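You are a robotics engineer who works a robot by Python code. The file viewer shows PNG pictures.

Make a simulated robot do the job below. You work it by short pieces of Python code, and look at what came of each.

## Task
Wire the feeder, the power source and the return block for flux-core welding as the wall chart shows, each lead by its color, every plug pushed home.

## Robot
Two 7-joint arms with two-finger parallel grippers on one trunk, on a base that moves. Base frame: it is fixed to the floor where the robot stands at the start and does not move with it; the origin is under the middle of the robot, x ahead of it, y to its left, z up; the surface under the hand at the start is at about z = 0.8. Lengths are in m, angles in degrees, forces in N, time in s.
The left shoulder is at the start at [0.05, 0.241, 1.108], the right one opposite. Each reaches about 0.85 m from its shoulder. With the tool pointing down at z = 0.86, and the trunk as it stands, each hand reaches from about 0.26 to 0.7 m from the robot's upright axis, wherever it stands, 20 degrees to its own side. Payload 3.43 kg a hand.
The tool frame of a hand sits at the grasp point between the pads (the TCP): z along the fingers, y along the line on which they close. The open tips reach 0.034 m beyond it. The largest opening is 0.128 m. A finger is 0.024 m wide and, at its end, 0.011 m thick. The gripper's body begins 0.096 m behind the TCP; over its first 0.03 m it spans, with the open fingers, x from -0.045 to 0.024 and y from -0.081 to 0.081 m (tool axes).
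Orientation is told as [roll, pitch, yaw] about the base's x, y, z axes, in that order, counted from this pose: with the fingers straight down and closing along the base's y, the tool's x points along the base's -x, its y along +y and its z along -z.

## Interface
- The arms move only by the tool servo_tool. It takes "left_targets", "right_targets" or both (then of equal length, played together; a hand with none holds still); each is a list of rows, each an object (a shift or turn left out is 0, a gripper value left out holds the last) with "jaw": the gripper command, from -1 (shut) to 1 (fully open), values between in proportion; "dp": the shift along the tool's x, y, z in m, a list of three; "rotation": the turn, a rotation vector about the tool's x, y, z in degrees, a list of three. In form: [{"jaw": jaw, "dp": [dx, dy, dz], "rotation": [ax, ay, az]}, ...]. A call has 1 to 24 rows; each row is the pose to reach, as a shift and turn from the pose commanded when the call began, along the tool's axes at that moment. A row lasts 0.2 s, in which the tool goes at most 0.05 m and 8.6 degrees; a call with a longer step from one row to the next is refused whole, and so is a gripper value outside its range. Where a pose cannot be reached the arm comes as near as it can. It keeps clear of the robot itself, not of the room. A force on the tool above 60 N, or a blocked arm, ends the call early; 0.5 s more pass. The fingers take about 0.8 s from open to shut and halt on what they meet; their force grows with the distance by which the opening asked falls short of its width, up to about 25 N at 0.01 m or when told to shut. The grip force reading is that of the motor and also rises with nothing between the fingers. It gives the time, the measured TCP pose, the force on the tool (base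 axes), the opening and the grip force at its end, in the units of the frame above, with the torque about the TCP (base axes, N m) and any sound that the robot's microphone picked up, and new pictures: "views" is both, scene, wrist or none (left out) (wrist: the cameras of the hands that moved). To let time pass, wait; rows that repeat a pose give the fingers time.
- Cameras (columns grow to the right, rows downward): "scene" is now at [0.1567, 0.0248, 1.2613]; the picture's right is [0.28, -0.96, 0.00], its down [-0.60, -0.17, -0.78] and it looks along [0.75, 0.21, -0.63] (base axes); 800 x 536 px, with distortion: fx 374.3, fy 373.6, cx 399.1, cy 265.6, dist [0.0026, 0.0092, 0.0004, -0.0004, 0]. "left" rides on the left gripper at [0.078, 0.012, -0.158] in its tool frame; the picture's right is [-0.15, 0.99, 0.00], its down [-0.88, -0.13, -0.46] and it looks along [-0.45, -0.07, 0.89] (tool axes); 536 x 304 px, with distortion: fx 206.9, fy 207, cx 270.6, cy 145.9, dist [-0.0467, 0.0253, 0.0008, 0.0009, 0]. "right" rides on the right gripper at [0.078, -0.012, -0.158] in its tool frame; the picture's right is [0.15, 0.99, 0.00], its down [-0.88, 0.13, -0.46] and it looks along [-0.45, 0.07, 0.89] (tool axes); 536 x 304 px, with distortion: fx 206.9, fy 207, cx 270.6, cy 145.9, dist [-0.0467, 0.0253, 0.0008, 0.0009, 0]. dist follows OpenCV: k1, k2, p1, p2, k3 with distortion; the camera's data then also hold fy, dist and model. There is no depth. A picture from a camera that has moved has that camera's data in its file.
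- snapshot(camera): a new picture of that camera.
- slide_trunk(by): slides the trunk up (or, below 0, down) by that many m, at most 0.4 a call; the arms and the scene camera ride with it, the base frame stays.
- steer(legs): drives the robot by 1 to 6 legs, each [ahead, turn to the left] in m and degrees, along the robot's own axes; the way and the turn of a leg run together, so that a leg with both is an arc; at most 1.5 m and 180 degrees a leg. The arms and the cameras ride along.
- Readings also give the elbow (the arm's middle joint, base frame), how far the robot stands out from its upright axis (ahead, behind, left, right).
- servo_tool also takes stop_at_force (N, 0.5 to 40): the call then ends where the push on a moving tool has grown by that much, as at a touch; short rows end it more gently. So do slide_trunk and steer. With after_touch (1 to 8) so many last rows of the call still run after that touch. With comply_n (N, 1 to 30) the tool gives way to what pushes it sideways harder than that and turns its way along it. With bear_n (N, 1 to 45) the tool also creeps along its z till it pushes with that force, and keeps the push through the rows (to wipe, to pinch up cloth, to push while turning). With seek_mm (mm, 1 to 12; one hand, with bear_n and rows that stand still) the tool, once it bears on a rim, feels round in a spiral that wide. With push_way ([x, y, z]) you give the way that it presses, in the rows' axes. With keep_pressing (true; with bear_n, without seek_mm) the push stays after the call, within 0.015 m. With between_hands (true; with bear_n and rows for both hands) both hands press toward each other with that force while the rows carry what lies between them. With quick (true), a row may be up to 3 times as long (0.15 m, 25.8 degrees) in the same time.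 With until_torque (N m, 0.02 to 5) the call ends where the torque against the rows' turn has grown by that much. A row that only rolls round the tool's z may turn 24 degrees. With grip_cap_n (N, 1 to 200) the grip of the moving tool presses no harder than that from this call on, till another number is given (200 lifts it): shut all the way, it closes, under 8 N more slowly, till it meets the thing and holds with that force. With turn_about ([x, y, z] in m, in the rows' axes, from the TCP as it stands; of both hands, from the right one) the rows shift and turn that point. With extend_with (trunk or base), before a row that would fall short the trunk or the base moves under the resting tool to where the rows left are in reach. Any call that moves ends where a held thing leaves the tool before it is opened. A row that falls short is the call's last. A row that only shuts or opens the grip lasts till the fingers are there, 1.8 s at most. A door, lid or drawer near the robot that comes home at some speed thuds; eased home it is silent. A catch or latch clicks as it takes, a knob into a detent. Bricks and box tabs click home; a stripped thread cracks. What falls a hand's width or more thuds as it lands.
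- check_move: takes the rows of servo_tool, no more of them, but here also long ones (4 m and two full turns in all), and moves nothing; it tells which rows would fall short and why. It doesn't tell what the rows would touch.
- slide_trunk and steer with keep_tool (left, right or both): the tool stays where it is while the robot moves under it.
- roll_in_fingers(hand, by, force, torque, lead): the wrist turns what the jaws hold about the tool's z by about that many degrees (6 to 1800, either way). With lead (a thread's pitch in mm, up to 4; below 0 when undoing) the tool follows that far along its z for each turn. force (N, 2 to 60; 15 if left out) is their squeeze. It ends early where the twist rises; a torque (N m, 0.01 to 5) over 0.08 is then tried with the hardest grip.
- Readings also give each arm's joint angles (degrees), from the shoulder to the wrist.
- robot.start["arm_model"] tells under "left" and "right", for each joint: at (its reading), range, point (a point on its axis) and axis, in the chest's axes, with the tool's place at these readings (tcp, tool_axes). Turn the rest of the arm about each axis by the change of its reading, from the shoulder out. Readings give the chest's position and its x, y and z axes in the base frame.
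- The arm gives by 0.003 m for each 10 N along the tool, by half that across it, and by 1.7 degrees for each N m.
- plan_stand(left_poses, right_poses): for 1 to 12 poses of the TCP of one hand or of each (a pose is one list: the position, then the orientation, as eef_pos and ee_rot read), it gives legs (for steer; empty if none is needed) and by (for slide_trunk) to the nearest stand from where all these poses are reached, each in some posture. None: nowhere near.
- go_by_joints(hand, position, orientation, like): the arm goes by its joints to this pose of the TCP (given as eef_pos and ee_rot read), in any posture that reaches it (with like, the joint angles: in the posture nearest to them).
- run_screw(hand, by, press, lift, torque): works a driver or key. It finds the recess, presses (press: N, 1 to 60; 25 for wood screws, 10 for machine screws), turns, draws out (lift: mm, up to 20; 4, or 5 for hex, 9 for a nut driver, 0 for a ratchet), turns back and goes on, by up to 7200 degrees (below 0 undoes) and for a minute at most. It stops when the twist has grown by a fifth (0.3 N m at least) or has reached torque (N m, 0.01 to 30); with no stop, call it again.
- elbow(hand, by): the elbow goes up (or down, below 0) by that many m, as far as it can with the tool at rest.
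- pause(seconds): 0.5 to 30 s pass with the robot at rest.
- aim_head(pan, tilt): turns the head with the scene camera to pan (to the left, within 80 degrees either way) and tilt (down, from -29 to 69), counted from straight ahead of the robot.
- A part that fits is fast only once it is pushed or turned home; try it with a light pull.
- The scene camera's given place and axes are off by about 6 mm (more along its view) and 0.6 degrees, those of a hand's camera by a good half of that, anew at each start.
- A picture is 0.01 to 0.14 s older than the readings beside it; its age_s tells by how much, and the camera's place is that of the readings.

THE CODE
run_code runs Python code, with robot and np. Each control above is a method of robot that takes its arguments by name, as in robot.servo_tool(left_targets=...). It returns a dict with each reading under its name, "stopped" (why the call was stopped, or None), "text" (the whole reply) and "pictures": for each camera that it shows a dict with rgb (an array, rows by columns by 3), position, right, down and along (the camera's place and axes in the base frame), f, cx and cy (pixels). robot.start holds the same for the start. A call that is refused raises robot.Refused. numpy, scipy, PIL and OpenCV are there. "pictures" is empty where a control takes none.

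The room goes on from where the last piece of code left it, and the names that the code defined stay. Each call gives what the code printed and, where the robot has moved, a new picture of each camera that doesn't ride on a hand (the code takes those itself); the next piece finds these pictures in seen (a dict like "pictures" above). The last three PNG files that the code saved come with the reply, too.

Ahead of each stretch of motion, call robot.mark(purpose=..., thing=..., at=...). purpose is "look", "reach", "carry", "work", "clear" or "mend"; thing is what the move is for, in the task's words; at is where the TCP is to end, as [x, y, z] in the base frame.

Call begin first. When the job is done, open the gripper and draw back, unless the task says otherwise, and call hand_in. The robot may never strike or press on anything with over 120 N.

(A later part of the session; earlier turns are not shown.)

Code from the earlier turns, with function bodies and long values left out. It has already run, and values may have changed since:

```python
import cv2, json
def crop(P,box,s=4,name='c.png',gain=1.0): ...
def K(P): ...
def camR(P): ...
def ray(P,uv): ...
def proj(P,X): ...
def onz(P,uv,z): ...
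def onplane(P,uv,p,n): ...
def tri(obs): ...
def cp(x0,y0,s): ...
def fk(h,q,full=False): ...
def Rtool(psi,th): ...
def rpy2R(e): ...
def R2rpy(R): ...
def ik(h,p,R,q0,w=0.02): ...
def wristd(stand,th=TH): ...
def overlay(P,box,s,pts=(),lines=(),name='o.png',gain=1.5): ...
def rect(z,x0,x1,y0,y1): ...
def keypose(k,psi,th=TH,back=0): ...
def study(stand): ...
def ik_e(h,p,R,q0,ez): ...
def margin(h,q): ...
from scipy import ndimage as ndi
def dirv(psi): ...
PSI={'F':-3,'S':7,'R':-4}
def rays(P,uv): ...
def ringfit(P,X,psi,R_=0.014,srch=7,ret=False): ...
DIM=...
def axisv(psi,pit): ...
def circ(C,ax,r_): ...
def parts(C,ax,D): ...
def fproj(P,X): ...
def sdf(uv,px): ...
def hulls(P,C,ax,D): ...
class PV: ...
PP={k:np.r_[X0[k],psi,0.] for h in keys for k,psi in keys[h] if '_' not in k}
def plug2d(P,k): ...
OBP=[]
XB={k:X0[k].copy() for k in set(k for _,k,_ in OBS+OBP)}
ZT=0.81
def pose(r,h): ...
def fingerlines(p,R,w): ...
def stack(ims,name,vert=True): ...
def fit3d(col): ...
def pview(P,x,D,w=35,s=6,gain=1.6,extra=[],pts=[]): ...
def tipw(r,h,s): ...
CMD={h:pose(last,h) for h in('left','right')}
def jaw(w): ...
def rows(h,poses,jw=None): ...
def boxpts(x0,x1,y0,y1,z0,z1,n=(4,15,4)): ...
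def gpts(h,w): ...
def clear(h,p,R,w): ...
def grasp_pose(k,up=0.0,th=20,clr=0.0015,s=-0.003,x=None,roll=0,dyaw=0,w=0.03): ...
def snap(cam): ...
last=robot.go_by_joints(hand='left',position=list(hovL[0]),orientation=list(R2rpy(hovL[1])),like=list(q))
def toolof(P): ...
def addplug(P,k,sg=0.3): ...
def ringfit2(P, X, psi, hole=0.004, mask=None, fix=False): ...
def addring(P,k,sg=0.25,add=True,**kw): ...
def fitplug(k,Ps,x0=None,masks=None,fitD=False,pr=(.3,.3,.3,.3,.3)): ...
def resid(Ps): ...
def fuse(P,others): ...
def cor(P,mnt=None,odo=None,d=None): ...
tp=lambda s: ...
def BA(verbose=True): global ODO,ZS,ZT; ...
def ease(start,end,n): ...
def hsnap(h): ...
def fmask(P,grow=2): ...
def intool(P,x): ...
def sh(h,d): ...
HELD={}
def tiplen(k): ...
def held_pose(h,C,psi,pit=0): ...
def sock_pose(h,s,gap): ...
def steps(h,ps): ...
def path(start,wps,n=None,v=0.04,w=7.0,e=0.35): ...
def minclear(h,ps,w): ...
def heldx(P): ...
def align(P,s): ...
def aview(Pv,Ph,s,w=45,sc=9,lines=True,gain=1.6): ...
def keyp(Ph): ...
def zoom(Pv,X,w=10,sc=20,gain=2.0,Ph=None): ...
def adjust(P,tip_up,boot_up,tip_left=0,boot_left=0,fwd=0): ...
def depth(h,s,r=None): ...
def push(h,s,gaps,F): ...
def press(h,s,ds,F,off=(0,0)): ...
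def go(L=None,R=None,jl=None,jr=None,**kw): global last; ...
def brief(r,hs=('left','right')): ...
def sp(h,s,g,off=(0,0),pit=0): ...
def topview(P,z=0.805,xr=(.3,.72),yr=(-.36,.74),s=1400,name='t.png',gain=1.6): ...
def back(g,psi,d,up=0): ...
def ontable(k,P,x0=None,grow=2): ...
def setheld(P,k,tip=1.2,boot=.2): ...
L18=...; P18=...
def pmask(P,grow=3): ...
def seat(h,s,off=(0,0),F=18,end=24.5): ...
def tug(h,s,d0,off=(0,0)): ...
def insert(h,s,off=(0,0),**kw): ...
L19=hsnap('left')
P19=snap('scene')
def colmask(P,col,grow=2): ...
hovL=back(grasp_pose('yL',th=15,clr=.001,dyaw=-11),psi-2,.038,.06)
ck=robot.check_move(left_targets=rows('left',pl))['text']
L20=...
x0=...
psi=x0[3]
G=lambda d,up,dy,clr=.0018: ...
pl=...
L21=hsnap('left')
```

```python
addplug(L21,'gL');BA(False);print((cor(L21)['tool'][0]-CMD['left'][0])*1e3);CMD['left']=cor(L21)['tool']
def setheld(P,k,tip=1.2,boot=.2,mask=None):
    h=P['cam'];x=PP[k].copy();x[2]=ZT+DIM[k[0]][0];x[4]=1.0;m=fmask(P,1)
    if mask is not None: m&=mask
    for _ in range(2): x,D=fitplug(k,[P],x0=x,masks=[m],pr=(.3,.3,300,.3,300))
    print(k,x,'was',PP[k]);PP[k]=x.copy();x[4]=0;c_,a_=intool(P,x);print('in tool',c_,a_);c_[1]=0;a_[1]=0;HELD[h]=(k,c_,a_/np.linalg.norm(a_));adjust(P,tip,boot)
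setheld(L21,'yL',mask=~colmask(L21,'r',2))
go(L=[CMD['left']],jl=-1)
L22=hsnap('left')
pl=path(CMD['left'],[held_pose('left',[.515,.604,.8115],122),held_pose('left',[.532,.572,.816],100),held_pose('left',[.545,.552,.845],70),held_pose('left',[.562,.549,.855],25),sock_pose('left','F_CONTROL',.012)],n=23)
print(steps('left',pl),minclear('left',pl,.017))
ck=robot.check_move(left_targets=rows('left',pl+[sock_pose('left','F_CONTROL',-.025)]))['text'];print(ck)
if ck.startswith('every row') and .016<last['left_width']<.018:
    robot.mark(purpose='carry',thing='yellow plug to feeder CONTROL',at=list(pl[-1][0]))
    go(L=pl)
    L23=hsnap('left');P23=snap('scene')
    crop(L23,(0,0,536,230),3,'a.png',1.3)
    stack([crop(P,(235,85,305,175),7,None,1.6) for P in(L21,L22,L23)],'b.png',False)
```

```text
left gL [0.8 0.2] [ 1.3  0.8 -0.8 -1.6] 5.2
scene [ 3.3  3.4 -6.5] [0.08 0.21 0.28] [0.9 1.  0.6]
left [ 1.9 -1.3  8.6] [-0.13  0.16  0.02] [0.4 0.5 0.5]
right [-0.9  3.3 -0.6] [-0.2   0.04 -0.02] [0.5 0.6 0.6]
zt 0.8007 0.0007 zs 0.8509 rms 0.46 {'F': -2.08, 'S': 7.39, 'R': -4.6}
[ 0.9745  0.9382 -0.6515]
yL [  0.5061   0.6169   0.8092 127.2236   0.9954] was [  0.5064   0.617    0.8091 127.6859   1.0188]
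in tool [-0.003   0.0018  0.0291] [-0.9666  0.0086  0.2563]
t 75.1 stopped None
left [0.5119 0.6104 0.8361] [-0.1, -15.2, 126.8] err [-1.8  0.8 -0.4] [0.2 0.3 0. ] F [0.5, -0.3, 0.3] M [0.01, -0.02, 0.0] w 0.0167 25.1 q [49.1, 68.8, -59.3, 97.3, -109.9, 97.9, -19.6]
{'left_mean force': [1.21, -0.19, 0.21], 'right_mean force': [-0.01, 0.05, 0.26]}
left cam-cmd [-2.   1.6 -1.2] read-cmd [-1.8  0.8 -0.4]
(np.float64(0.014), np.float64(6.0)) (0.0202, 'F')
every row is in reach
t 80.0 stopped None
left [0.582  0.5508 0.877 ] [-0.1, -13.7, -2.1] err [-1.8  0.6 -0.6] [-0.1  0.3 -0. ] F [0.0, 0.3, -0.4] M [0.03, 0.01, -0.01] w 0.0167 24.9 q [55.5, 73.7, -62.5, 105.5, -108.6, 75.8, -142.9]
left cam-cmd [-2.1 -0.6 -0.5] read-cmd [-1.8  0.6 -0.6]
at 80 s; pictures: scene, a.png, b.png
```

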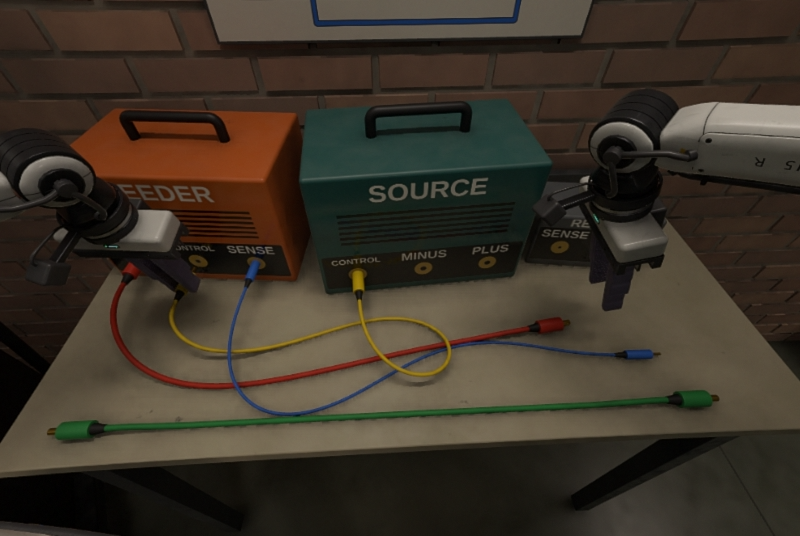

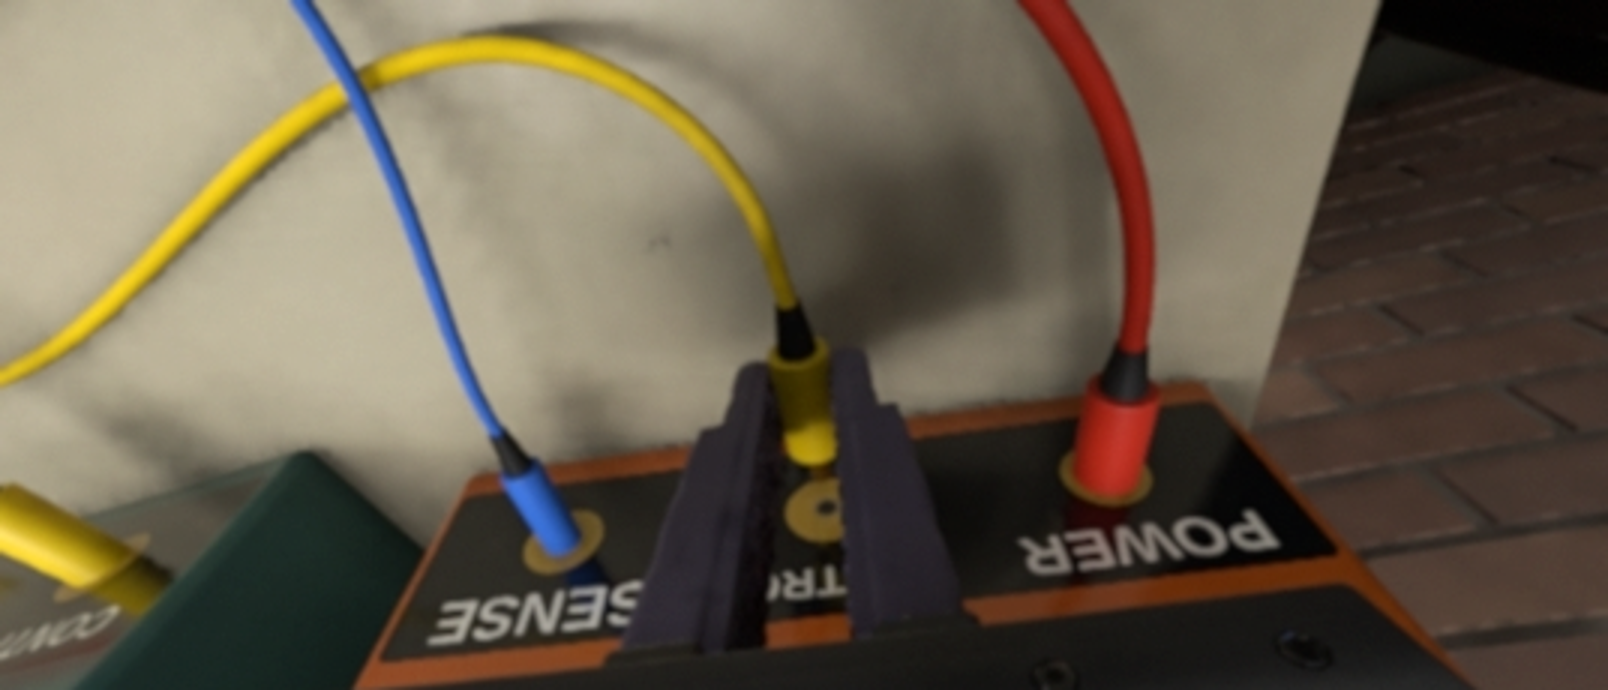

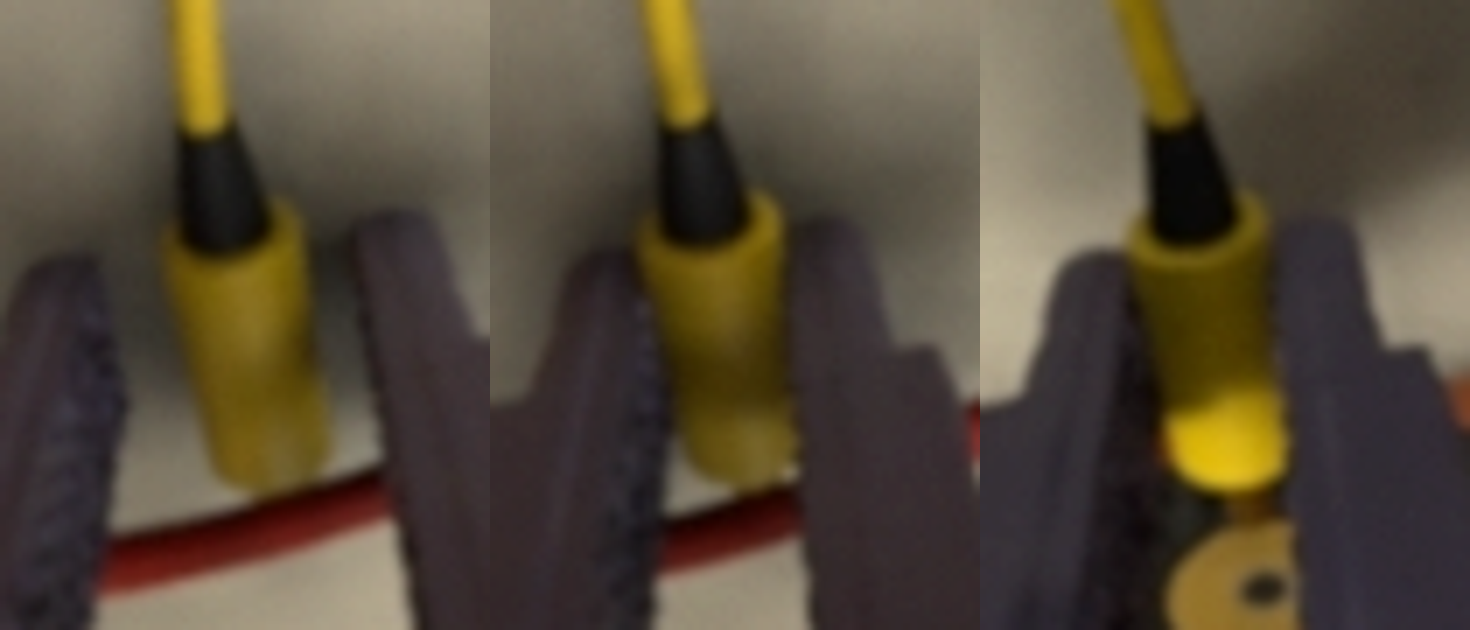

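```python
adjust(L22,0,0,fwd=-1.0)
SEATED={'F_SENSE':'b','S_CONTROL':'y','F_POWER':'r'}
def smask(P,grow=3):
    Q=cor(P);mm=np.zeros(P['rgb'].shape[:2],np.uint8)
    for s,col in SEATED.items():
        n=dirv(PSI[s[0]]);C=XB[s]-n*DIM[col][1]/2;v=(C-Q['position'])@camR(Q)
        if v[2]<.05 or np.hypot(v[0],v[1])/v[2]>1.6: continue
        for X in parts(C,n,DIM[col])[1:]: cv2.fillConvexPoly(mm,cv2.convexHull(np.round(fproj(Q,X)*16).astype(np.int32)),1,shift=4)
    return ~ndi.binary_dilation(mm>0,iterations=grow)
m=pmask(L23)&smask(L23,2)
addring(L23,'F_CONTROL',.2,mask=m,fix=True);addring(L23,'F_SENSE',.25,mask=m,fix=True);addring(L23,'F_POWER',.35,mask=m,fix=True)
BA(False);align(L23,'F_CONTROL')
stack([aview(L23,L23,'F_CONTROL'),aview(P23,L23,'F_CONTROL',27,15,gain=2.5)],'a.png',False)
stack([zoom(L23,keyp(L23)[0],Ph=L23),zoom(L23,keyp(L23)[1],Ph=L23),zoom(P23,keyp(L23)[0],Ph=L23,gain=3),zoom(P23,keyp(L23)[1],Ph=L23,gain=3)],'b.png',False)
```

```text
left F_CONTROL d mm [0.  0.2 0.3] [15.1  3.8] 2.2
left F_SENSE d mm [-0.  -0.4 -0.3] [15.1  2.5] 6.6
left F_POWER d mm [-0.  -0.1  0.9] [15.1  4.8] 1.4
scene [ 3.3  3.5 -6.6] [0.09 0.21 0.28] [0.9 1.  0.6]
left [ 1.9 -1.3  8.6] [-0.13  0.16  0.  ] [0.4 0.5 0.5]
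right [-0.9  3.3 -0.7] [-0.2   0.04 -0.02] [0.5 0.6 0.6]
zt 0.8007 0.0007 zs 0.8509 rms 0.46 {'F': -2.12, 'S': 7.39, 'R': -4.6}
F_CONTROL gap,left,up mm [14.4  0.2  0.8] yaw,pitch 0.1 -0.2 true-cmd [-1.2 -0.1 -0.6]
at 80 s; pictures: a.png, b.png
```

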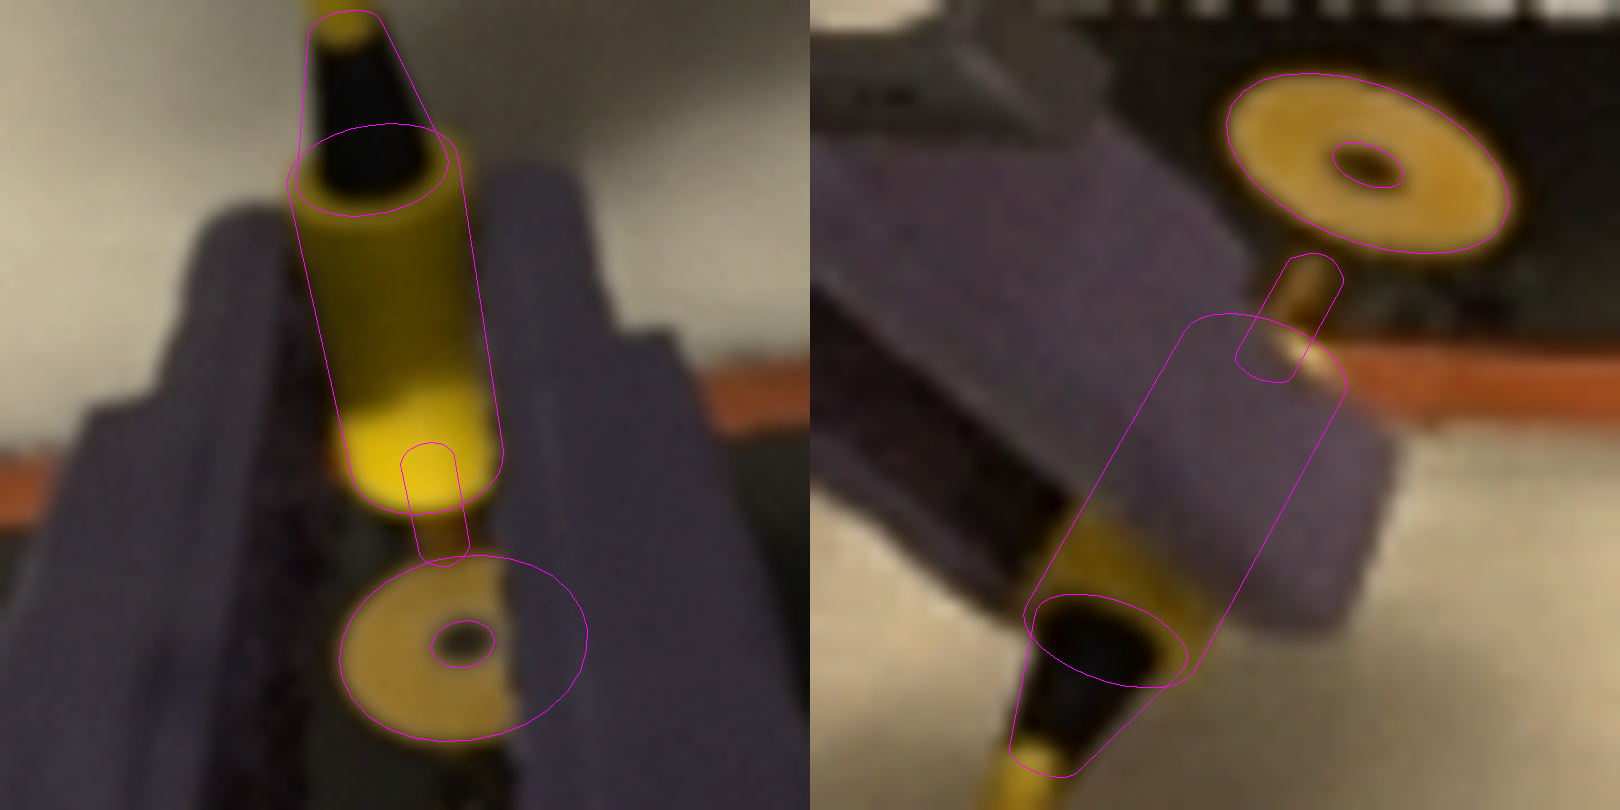

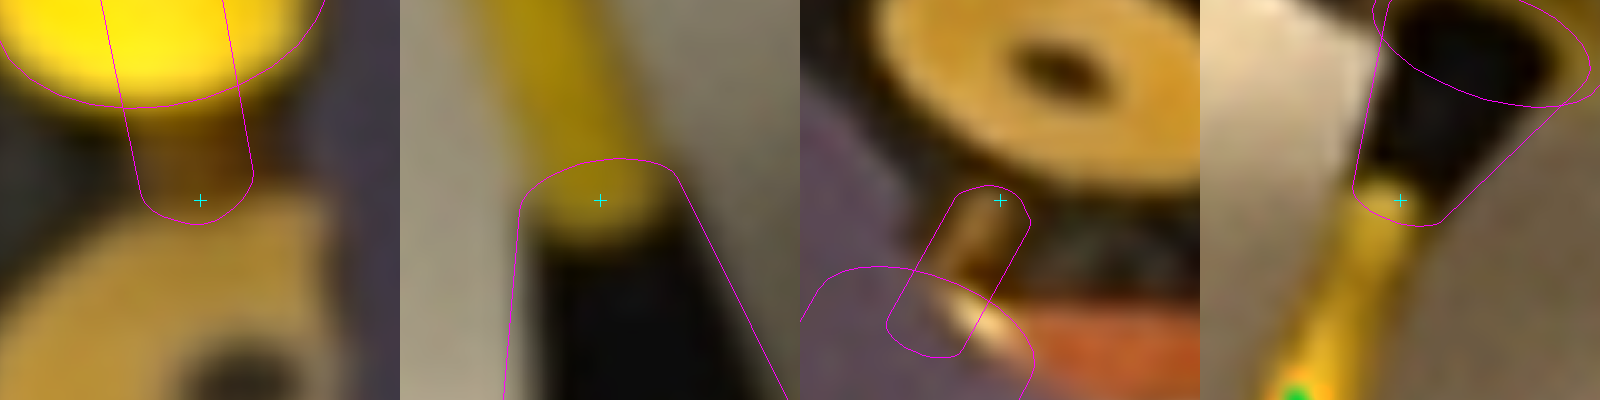

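```python
CMD['left']=cor(L23)['tool']
def tug(h,s,d0,off=(0,0)):
    H=h[0].upper();go(**{H:([] if last['stopped'] else [sp(h,s,d0+3,(off[0],off[1]+.5),.6)])+[sp(h,s,d0-1,off,.1)]+[sp(h,s,d0-2.5,off)]*3});d=depth(h,s);print('after pull',d);return d
robot.mark(purpose='work',thing='yellow plug into feeder CONTROL',at=list(sp('left','F_CONTROL',16)[0]))
ok=insert('left','F_CONTROL',(0,.4));print(ok)
L24=hsnap('left');P24=snap('scene');R24=hsnap('right')
stack([aview(L24,L24,'F_CONTROL',lines=False),aview(P24,L24,'F_CONTROL',27,15,gain=2.5,lines=False)],'a.png',False)
topview(P24,name='b.png')
```

```text
t 82.3 stopped None
left [0.6053 0.5484 0.8776] [-0.2, -13.9, -2.0] err [-1.3 -1.  -0.5] [-0.2  0.4  0.1] F [-4.1, -1.3, 0.9] M [0.0, 0.08, -0.02] w 0.0167 24.8 q [57.0, 70.0, -62.2, 100.3, -109.1, 76.9, -145.1]
depth [ 8.5 -1.1 -0.2]
t 83.9 stopped None
left [0.6123 0.5493 0.8774] [0.1, -14.2, -2.3] err [-8.4  0.4 -0.9] [ 0.1  1.1 -0.2] F [-18.3, -0.5, 1.6] M [-0.04, 0.27, -0.02] w 0.0167 24.4 q [57.3, 68.8, -62.2, 98.4, -109.5, 76.8, -146.2]
{'heard': 'snap'}
depth [15.6  0.  -0.1]
t 85.2 stopped None
left [0.6122 0.5495 0.8772] [-0.2, -14.6, -2.4] err [ 2.3  0.2 -0.9] [-0.2 -0.6 -0.3] F [6.1, -2.1, -3.5] M [-0.05, -0.02, -0.04] w 0.0167 24.9 q [57.1, 69.5, -62.0, 99.2, -109.4, 76.3, -146.2]
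{'left_mean force': [4.48, -2.27, -3.31], 'right_mean force': [0.04, 0.08, 0.53]}
after pull [15.7 -0.  -0. ]
True
left cam-cmd [ 2.4 -0.4  0.8] read-cmd [ 2.3  0.2 -0.9]
right cam-cmd [-0.8 -0.1  0.8] read-cmd [-0.8  0.6 -0.3]
at 85 s; pictures: scene, a.png, b.png
```

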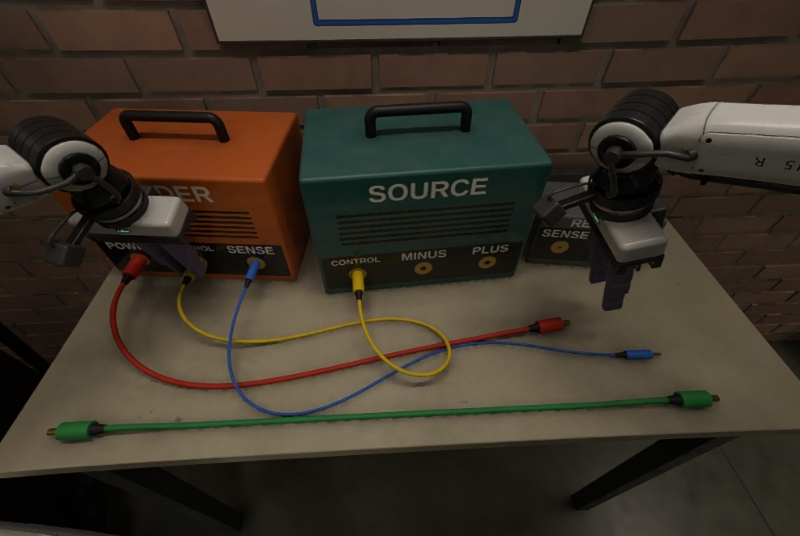

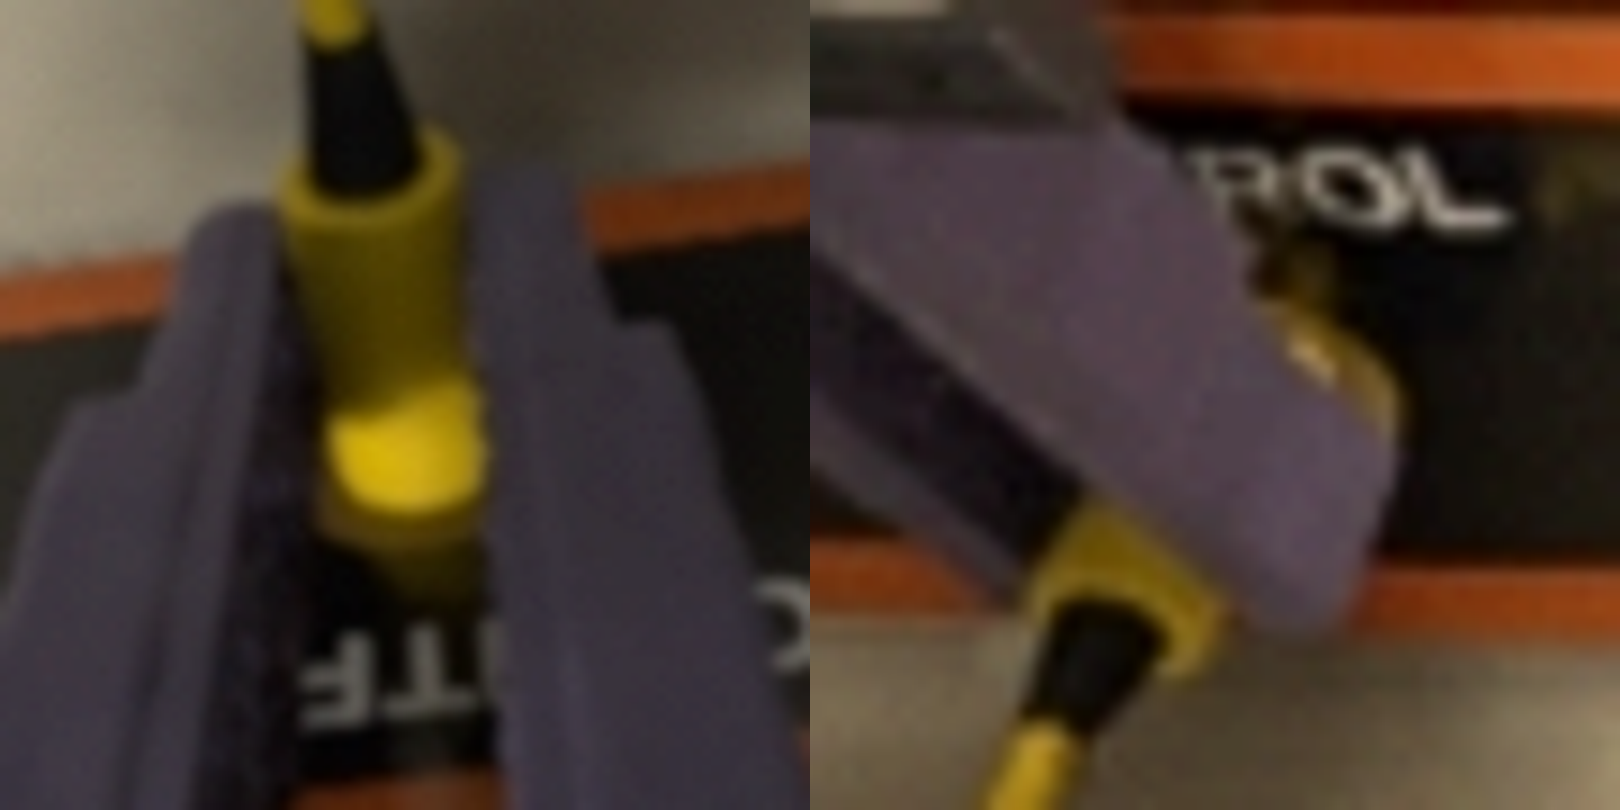

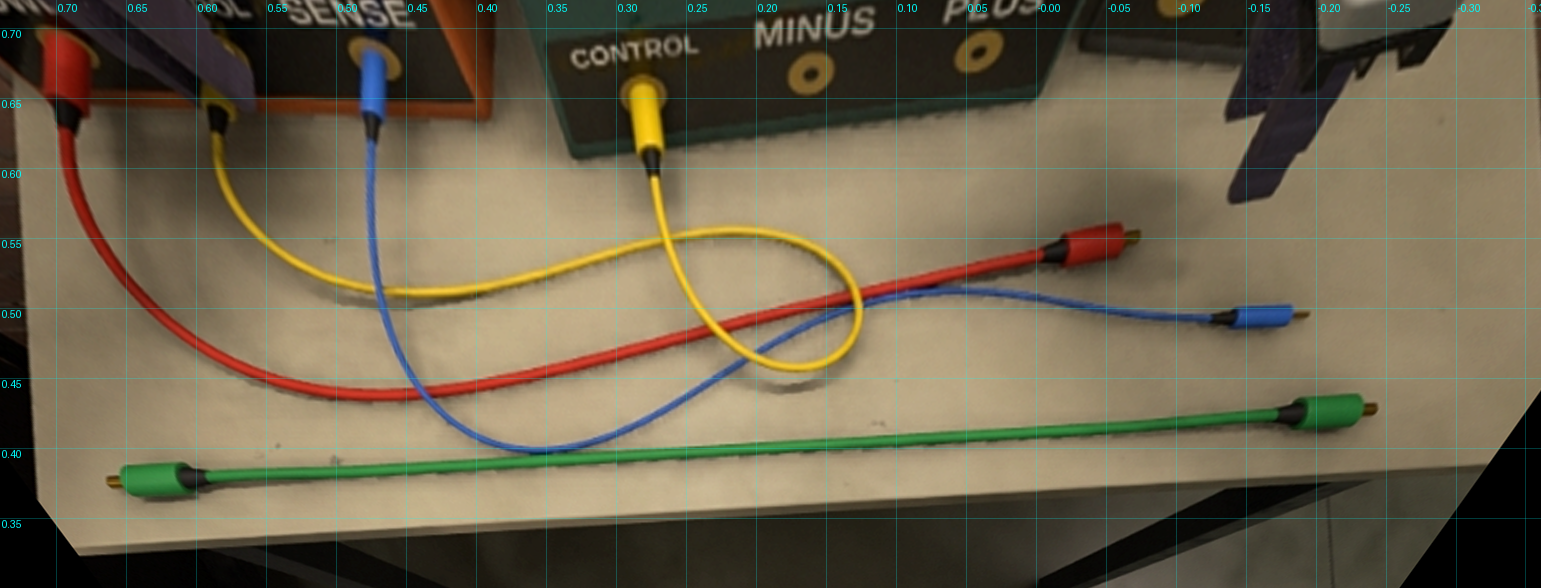

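```python
SEATED['F_CONTROL']='y'
addring(R24,'R_SENSE',.2);addplug(R24,'gR');BA(False);print((cor(R24)['tool'][0]-CMD['right'][0])*1e3);CMD['right']=cor(R24)['tool']
ontable('rR',R24,[.543,-.04,0,-80,0]);PP['gL'][:3]=XB['gL']
robot.mark(purpose='clear',thing='yellow plug',at=list(sh('left',[-.015,0,.045])[0]))
go(L=[sp('left','F_CONTROL',15.5,(0,.2))],jl=jaw(.036))
hovL=grasp_pose('gL',.02,th=22,clr=.001);gR_=grasp_pose('rR',th=17,clr=.0012)
pl=path(CMD['left'],[sh('left',[-.015,0,.04]),(np.array([.50,.57,.94]),Rtool(35,17)),(np.array([.395,.605,.91]),Rtool(85,21)),hovL],n=19)
pr=path(CMD['right'],[back(gR_,0,0,.035),back(gR_,0,0,.012),gR_],n=12);pr=[CMD['right']]*7+pr
print(steps('left',pl),minclear('left',pl,.036),minclear('right',pr,.036))
ck=robot.check_move(left_targets=rows('left',pl),right_targets=rows('right',pr))['text'];print(ck)
if ck.startswith('every row'):
    robot.mark(purpose='reach',thing='green lead left plug and red lead right plug',at=list(pl[-1][0]))
    go(L=pl,R=pr,jr=jaw(.033))
    L25=hsnap('left');R25=hsnap('right')
    stack([crop(P,(0,0,536,230),3,None,1.3) for P in(L25,R25)],'a.png')
```

```text
right R_SENSE d mm [-0.1 -1.1 -0. ] [15.3  2.3] 1.3
right gR [-0.6  0.5] [-0.9  0.9 -1.2  0.3] 3.4
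scene [ 3.3  3.5 -6.7] [0.09 0.22 0.29] [0.9 0.9 0.6]
left [ 1.9 -1.3  8.5] [-0.13  0.16  0.01] [0.4 0.5 0.5]
right [-0.9  3.2 -0.7] [-0.2   0.04 -0.02] [0.5 0.6 0.6]
zt 0.8008 0.0007 zs 0.851 rms 0.46 {'F': -2.13, 'S': 7.38, 'R': -4.61}
[-0.1809  0.6442 -0.2941]
rR [  0.5399  -0.0351   0.8113 -79.1562   1.0175]
t 86.0 stopped None
left [0.6136 0.5514 0.8773] [-0.1, -14.1, -2.1] err [ 1.3  2.2 -0.6] [-0.1 -0.1  0. ] F [0.4, 0.1, -0.2] M [-0.01, 0.03, -0.02] w 0.0356 0.0 q [57.3, 69.1, -62.0, 98.5, -109.2, 76.9, -146.1]
(np.float64(0.028), np.float64(6.0)) (0.0131, 'F') (0.033, 'S')
every row is in reach
t 90.2 stopped None
left [0.3765 0.6064 0.8566] [0.0, -22.0, 93.6] err [ 0.2 -1.1 -1.2] [ 0.  -0.  -0.2] F [-0.8, 0.0, -0.7] M [0.02, -0.04, -0.02] w 0.0356 0.0 q [43.3, 89.8, -68.1, 136.0, -119.1, 92.6, -28.0]
right [ 0.5385 -0.0255  0.8355] [-0.2, -17.0, -78.9] err [ 0.7 -1.3 -2.5] [-0.   0.2  0.2] F [-0.3, 0.3, -0.2] M [0.0, 0.0, 0.02] w 0.0328 0.1 q [90.8, 22.7, -112.5, 87.3, -100.1, 80.3, -41.7]
left cam-cmd [-0.6  1.6  0.3] read-cmd [ 0.2 -1.1 -1.2]
right cam-cmd [ 0.  -0.8 -0.8] read-cmd [ 0.7 -1.3 -2.5]
at 90 s; pictures: scene, a.png
```

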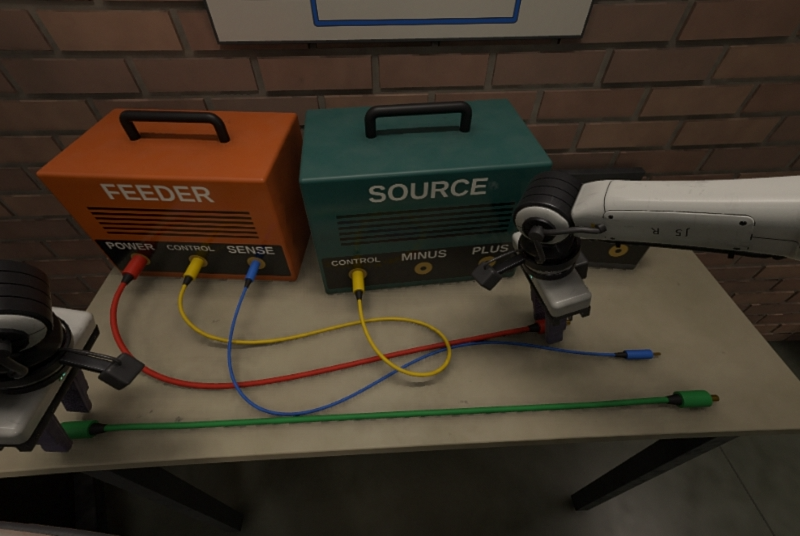

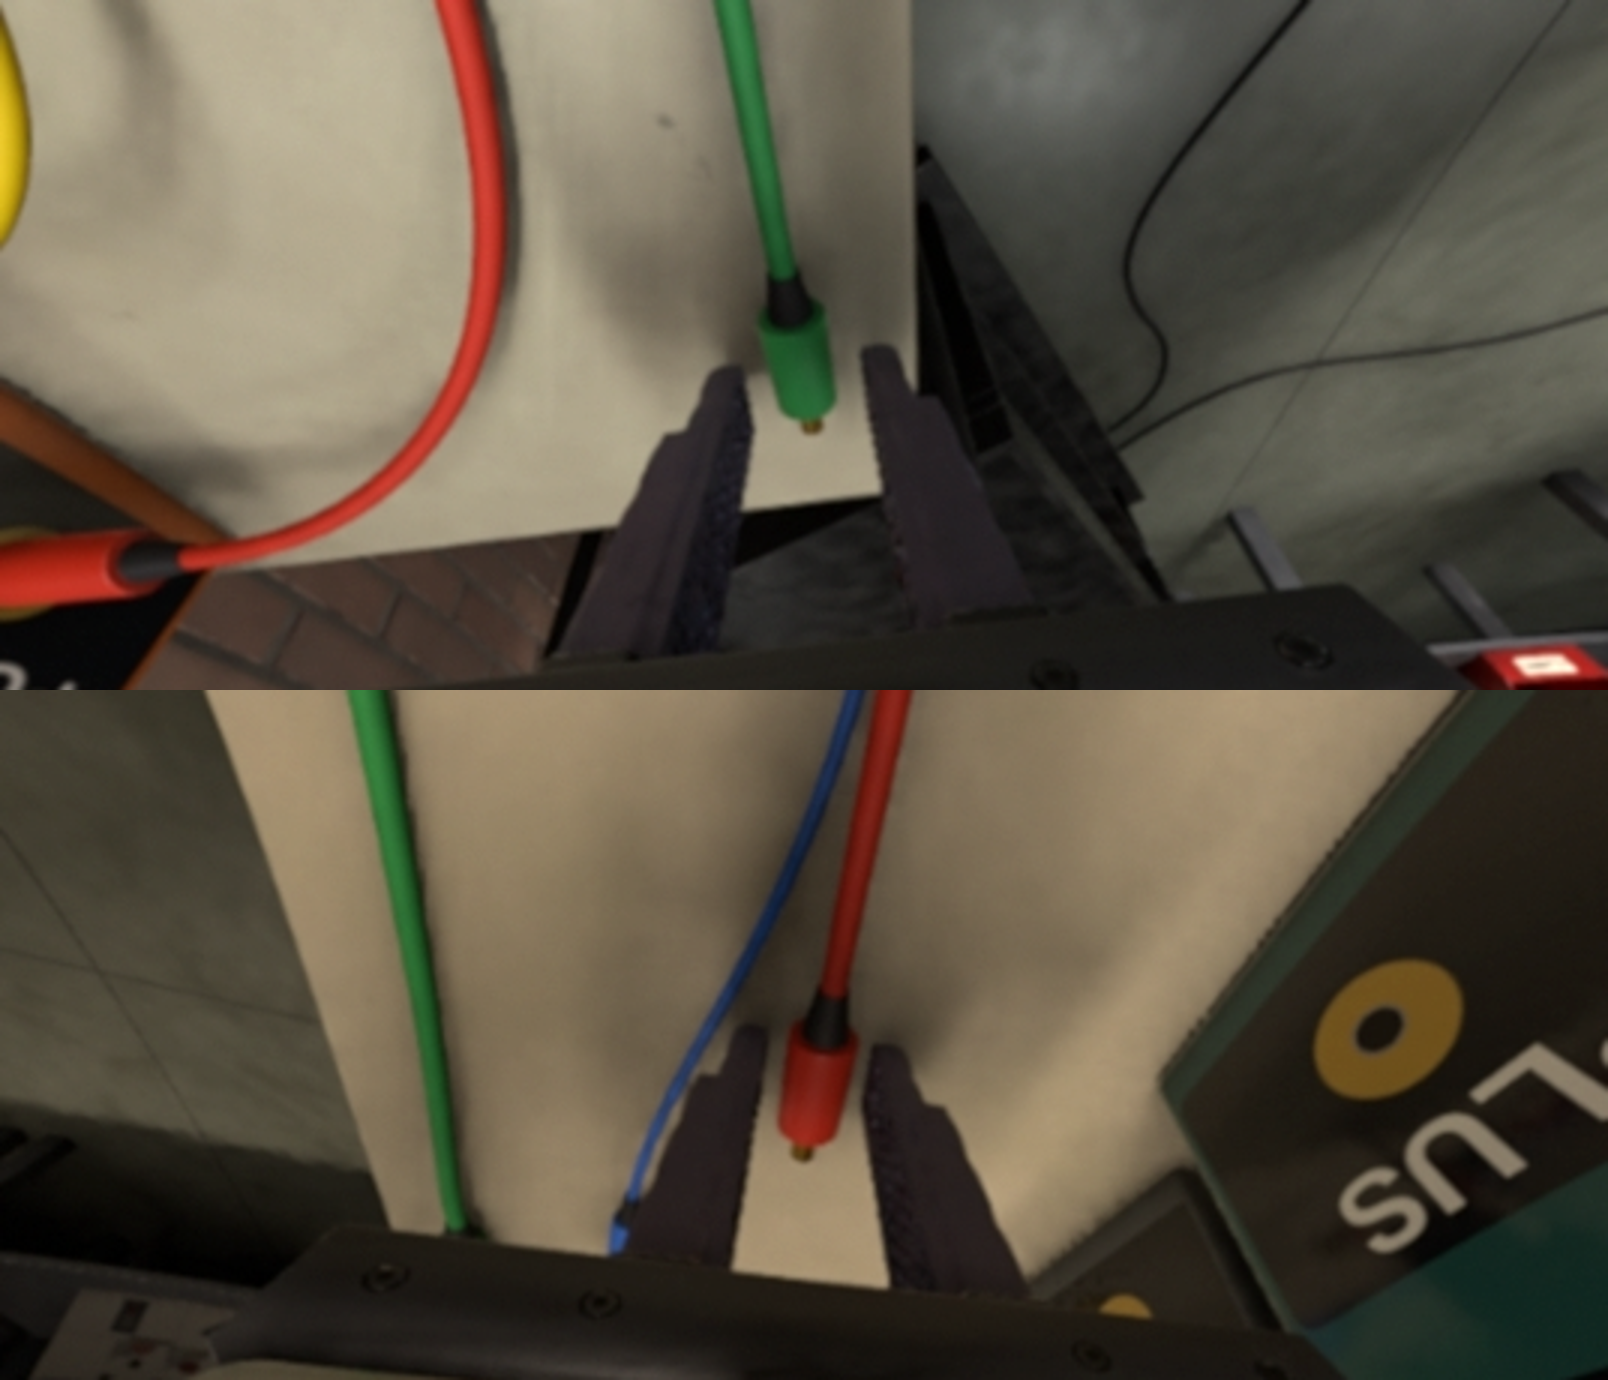

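```python
addplug(L25,'gL',.2);addring(R25,'S_PLUS',.15);BA(False)
for h,P in(('left',L25),('right',R25)): print((cor(P)['tool'][0]-CMD[h][0])*1e3);CMD[h]=cor(P)['tool']
setheld(R25,'rR');ontable('gL',L25)
g=grasp_pose('gL',th=21,clr=.001)
go(L=ease(CMD['left'],g,4),R=[CMD['right']]*4,jr=-1)
L26=hsnap('left');R26=hsnap('right')
x,_=fitplug('gL',[L26],masks=[fmask(L26)],pr=(.3,.3,300,.3,300));OBP.append((L26,'gL',proj(cor(L26),x[:3]),.2));BA(False);print((cor(L26)['tool'][0]-CMD['left'][0])*1e3)
setheld(L26,'gL')
go(L=[CMD['left']],jl=-1)
L27=hsnap('left')
stack([crop(P,(235,85,305,175),5,None,1.6) for P in(L26,L27,R25,R26)],'b.png',False)
o=np.array(last['chest position']);Rb=np.array(last['chest axes']).T
for C,ps_ in [([.44,.52,1.0],85),([.46,.5,1.02],80),([.47,.5,1.05],75),([.47,.48,1.02],65)]:
    T=held_pose('left',C,ps_);pl=path(CMD['left'],[held_pose('left',[.39,.61,.86],92),T])
    print(C,len(pl),minclear('left',pl,.021),np.round(ik_e('left',Rb.T@(T[0]-o),Rb.T@T[1],np.array([90,60,-100,130,-100,100,-30.]),0.03)[0]),robot.check_move(left_targets=rows('left',pl))['text'])
```

```text
left gL [-1.  -0.2] [-1.1 -0.2  0.2 -0.3] 5.5
right S_PLUS d mm [-0.1  0.5  1.4] [15.1  5.5] 1.2
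scene [ 3.3  3.4 -6.6] [0.09 0.21 0.28] [0.9 0.9 0.6]
left [ 2.  -1.3  8.6] [-0.14  0.16  0.  ] [0.4 0.5 0.5]
right [-0.9  3.1 -0.6] [-0.21  0.04 -0.03] [0.5 0.6 0.5]
zt 0.8008 0.0007 zs 0.851 rms 0.45 {'F': -2.13, 'S': 7.39, 'R': -4.59}
[-0.9592  0.3591 -0.1667]
[-0.3642 -0.9432 -1.6393]
rR [  0.5396  -0.0354   0.8113 -79.2544   0.9794] was [  0.5399  -0.0351   0.8113 -79.1562   1.0175]
in tool [-0.0028  0.0003  0.0271] [-0.9562 -0.0027  0.2926]
gL [ 0.3755  0.621   0.8113 93.5346  0.983 ]
t 91.3 stopped None
left [0.3773 0.6078 0.8375] [0.1, -21.3, 93.8] err [ 0.9 -0.  -0.4] [0.3 0.1 0.3] F [0.3, 0.8, 0.3] M [0.0, -0.04, 0.01] w 0.0356 0.0 q [41.4, 88.5, -69.6, 133.6, -121.3, 89.6, -27.8]
right [ 0.5383 -0.025   0.8357] [-0.2, -17.0, -78.9] err [ 0.9  0.1 -0.7] [0.  0.  0.1] F [-0.4, 0.5, 0.6] M [-0.01, -0.01, 0.0] w 0.0205 24.7 q [90.8, 22.7, -112.5, 87.4, -100.1, 80.4, -41.7]
left cam-cmd [ 1.5 -0.4 -0.2] read-cmd [ 0.9 -0.  -0.4]
right cam-cmd [0.2 0.5 1. ] read-cmd [ 0.9  0.1 -0.7]
scene [ 3.3  3.5 -6.6] [0.09 0.21 0.28] [0.9 0.9 0.6]
left [ 1.9 -1.3  8.6] [-0.13  0.16  0.  ] [0.4 0.5 0.5]
right [-0.9  3.1 -0.6] [-0.21  0.04 -0.03] [0.5 0.6 0.5]
zt 0.8008 0.0007 zs 0.851 rms 0.45 {'F': -2.13, 'S': 7.4, 'R': -4.59}
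[ 1.2265  0.0092 -0.0466]
gL [ 0.3754  0.6211  0.8113 93.7346  0.9848] was [ 0.3755  0.621   0.8113 93.5346  0.983 ]
in tool [-0.0028  0.0013  0.0295] [-0.9322  0.0005  0.3619]
t 92.1 stopped None
left [0.3773 0.608  0.8375] [0.1, -20.8, 93.6] err [ 0.9  0.2 -0.4] [-0.2  0.1  0.1] F [0.7, 0.4, 0.1] M [0.01, 0.04, 0.0] w 0.0204 25.3 q [41.4, 88.9, -69.5, 133.6, -120.9, 88.9, -28.2]
{'left_mean force': [0.25, -0.15, 0.09], 'right_mean force': [0.1, 0.04, 0.09]}
left cam-cmd [2.  0.9 0.2] read-cmd [ 0.9  0.2 -0.4]
[0.44, 0.52, 1.0] 8 (0.1554, 'F') [102.  68. -89. 130. -87. 115. -26.] every row is in reach
[0.46, 0.5, 1.02] 9 (0.151, 'S') [100.  62. -82. 126. -87. 119. -30.] every row is in reach
[0.47, 0.5, 1.05] 10 (0.1471, 'F') [ 98.  61. -75. 124. -86. 123. -36.] every row is in reach
[0.47, 0.48, 1.02] 9 (0.1437, 'F') [ 99.  60. -81. 128. -89. 116. -41.] every row is in reach
at 92 s; pictures: scene, b.png
```

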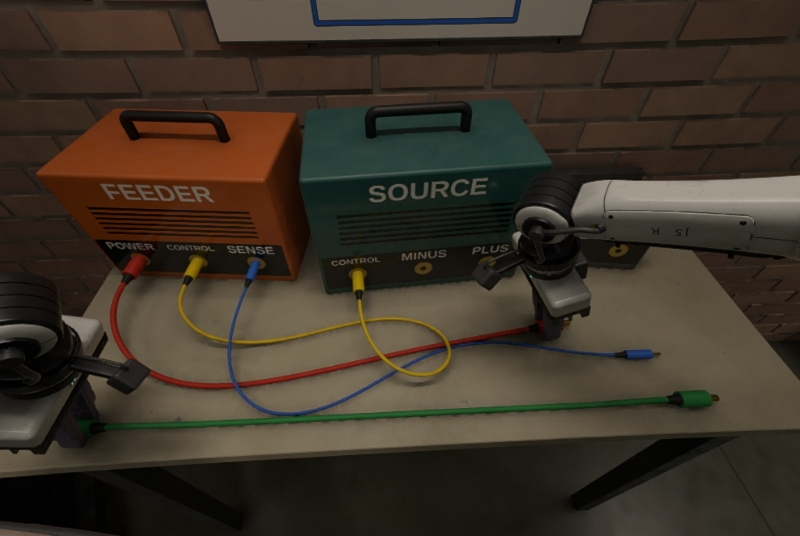

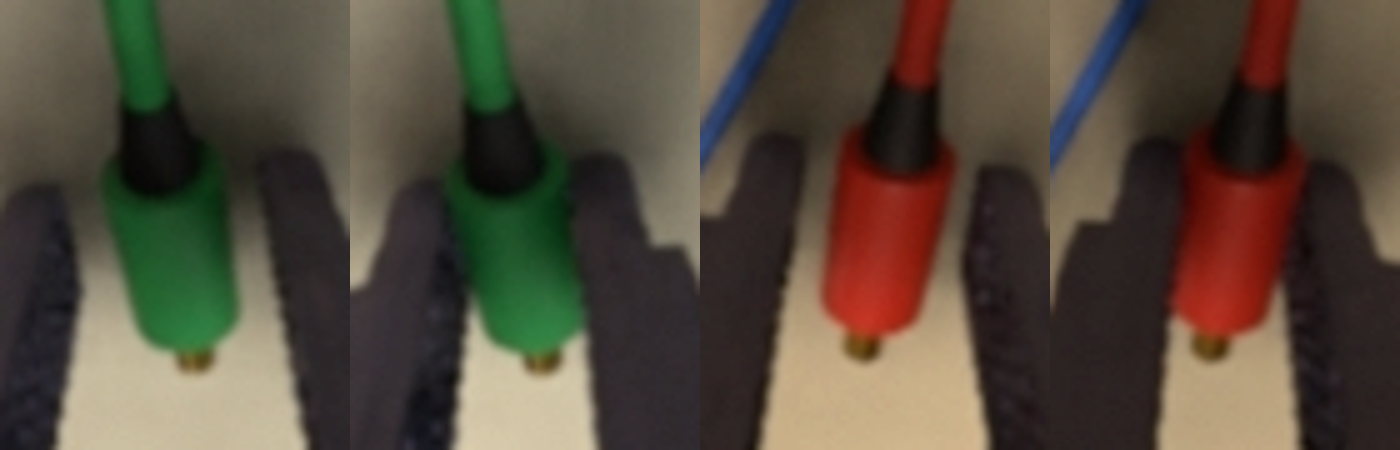

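```python
CMD['left']=cor(L26)['tool']
T=held_pose('left',[.45,.53,1.03],76)
pl=path(CMD['left'],[held_pose('left',[.385,.618,.86],92),T],n=12)
robot.mark(purpose='carry',thing='green lead, left plug',at=list(T[0]))
go(L=pl)
L28=hsnap('left');P28=snap('scene');crop(L28,(0,0,536,230),3,'a.png',1.3)
stack([crop(P,(235,85,305,175),5,None,1.6) for P in(L27,L28)],'b.png',False)
```

```text
t 95.0 stopped None
left [0.4456 0.518  1.0576] [0.1, -20.3, 75.9] err [-1.3  0.6  1.6] [-0.1  0.1 -0.1] F [-0.5, 1.1, -0.2] M [0.01, 0.0, -0.02] w 0.0204 24.8 q [112.2, 69.4, -92.5, 129.3, -84.9, 115.5, -38.5]
left cam-cmd [-1.  -0.1  2.8] read-cmd [-1.3  0.6  1.6]
at 95 s; pictures: scene, a.png, b.png
```

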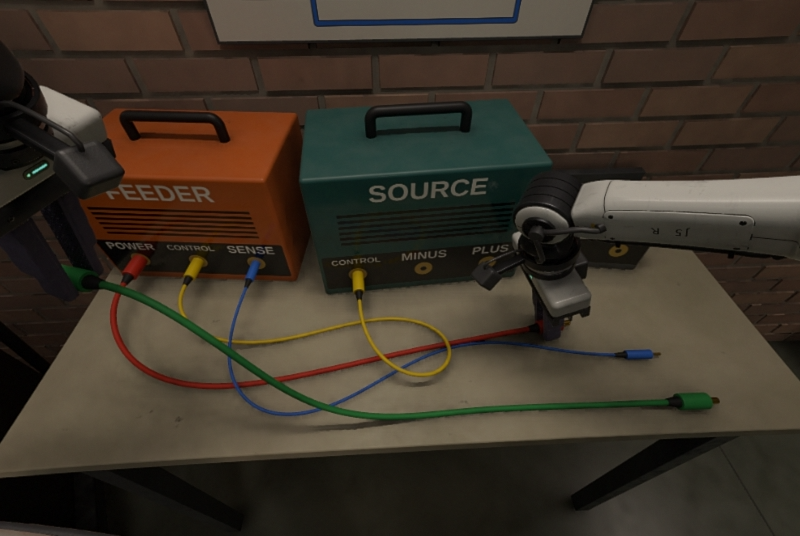

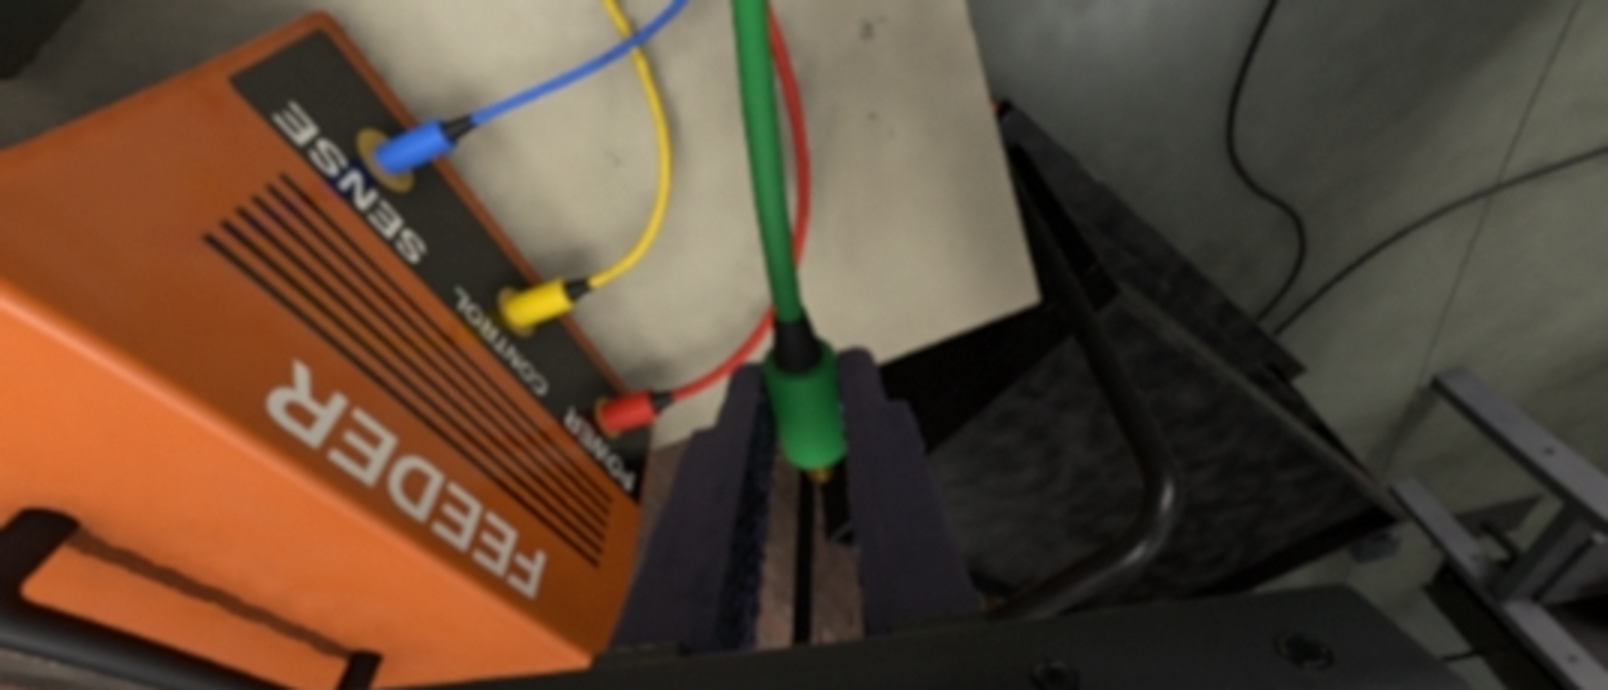

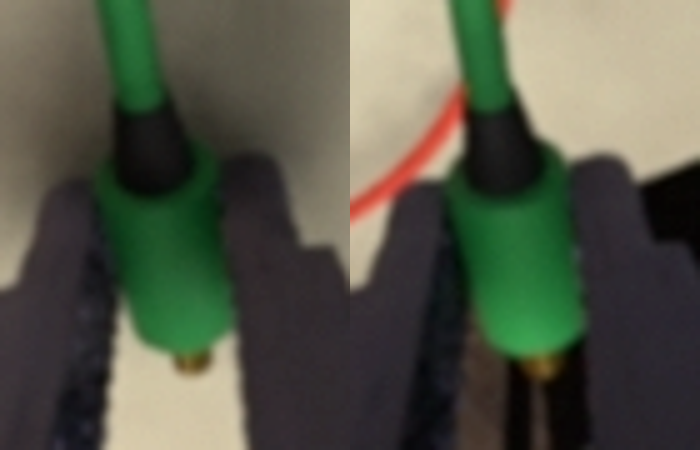

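```python
pr=path(CMD['right'],[held_pose('right',[.542,-.02,.816],-74),held_pose('right',[.553,.06,.818],-42),held_pose('right',[.566,.125,.824],-10),held_pose('right',[.574,.153,.843],5),sock_pose('right','S_MINUS',.012)],n=18)
print(steps('right',pr),minclear('right',pr,.021))
ck=robot.check_move(right_targets=rows('right',pr+[sock_pose('right','S_MINUS',-.025)]))['text'];print(ck)
if ck.startswith('every row') and minclear('right',pr,.021)[0]>.008:
    robot.mark(purpose='carry',thing='red plug to source MINUS',at=list(pr[-1][0]))
    go(R=pr)
    R29=hsnap('right');P29=snap('scene')
    crop(R29,(0,0,536,230),3,'a.png',1.3)
    stack([crop(P,(235,85,305,175),7,None,1.6) for P in(R26,R29)],'b.png',False)
```

```text
(np.float64(0.015), np.float64(5.2)) (0.0304, 'S')
every row is in reach
t 99.0 stopped None
right [0.572  0.1562 0.8762] [0.4, -16.1, 7.2] err [ 1.6 -0.9  0.7] [ 0.4  0.1 -0.1] F [0.0, 0.8, -1.1] M [-0.05, -0.01, 0.01] w 0.0207 25.1 q [93.9, 9.7, -108.9, 86.7, -100.1, 64.4, -114.1]
right cam-cmd [ 0.9 -1.1  1.7] read-cmd [ 1.6 -0.9  0.7]
at 99 s; pictures: scene, a.png, b.png
```

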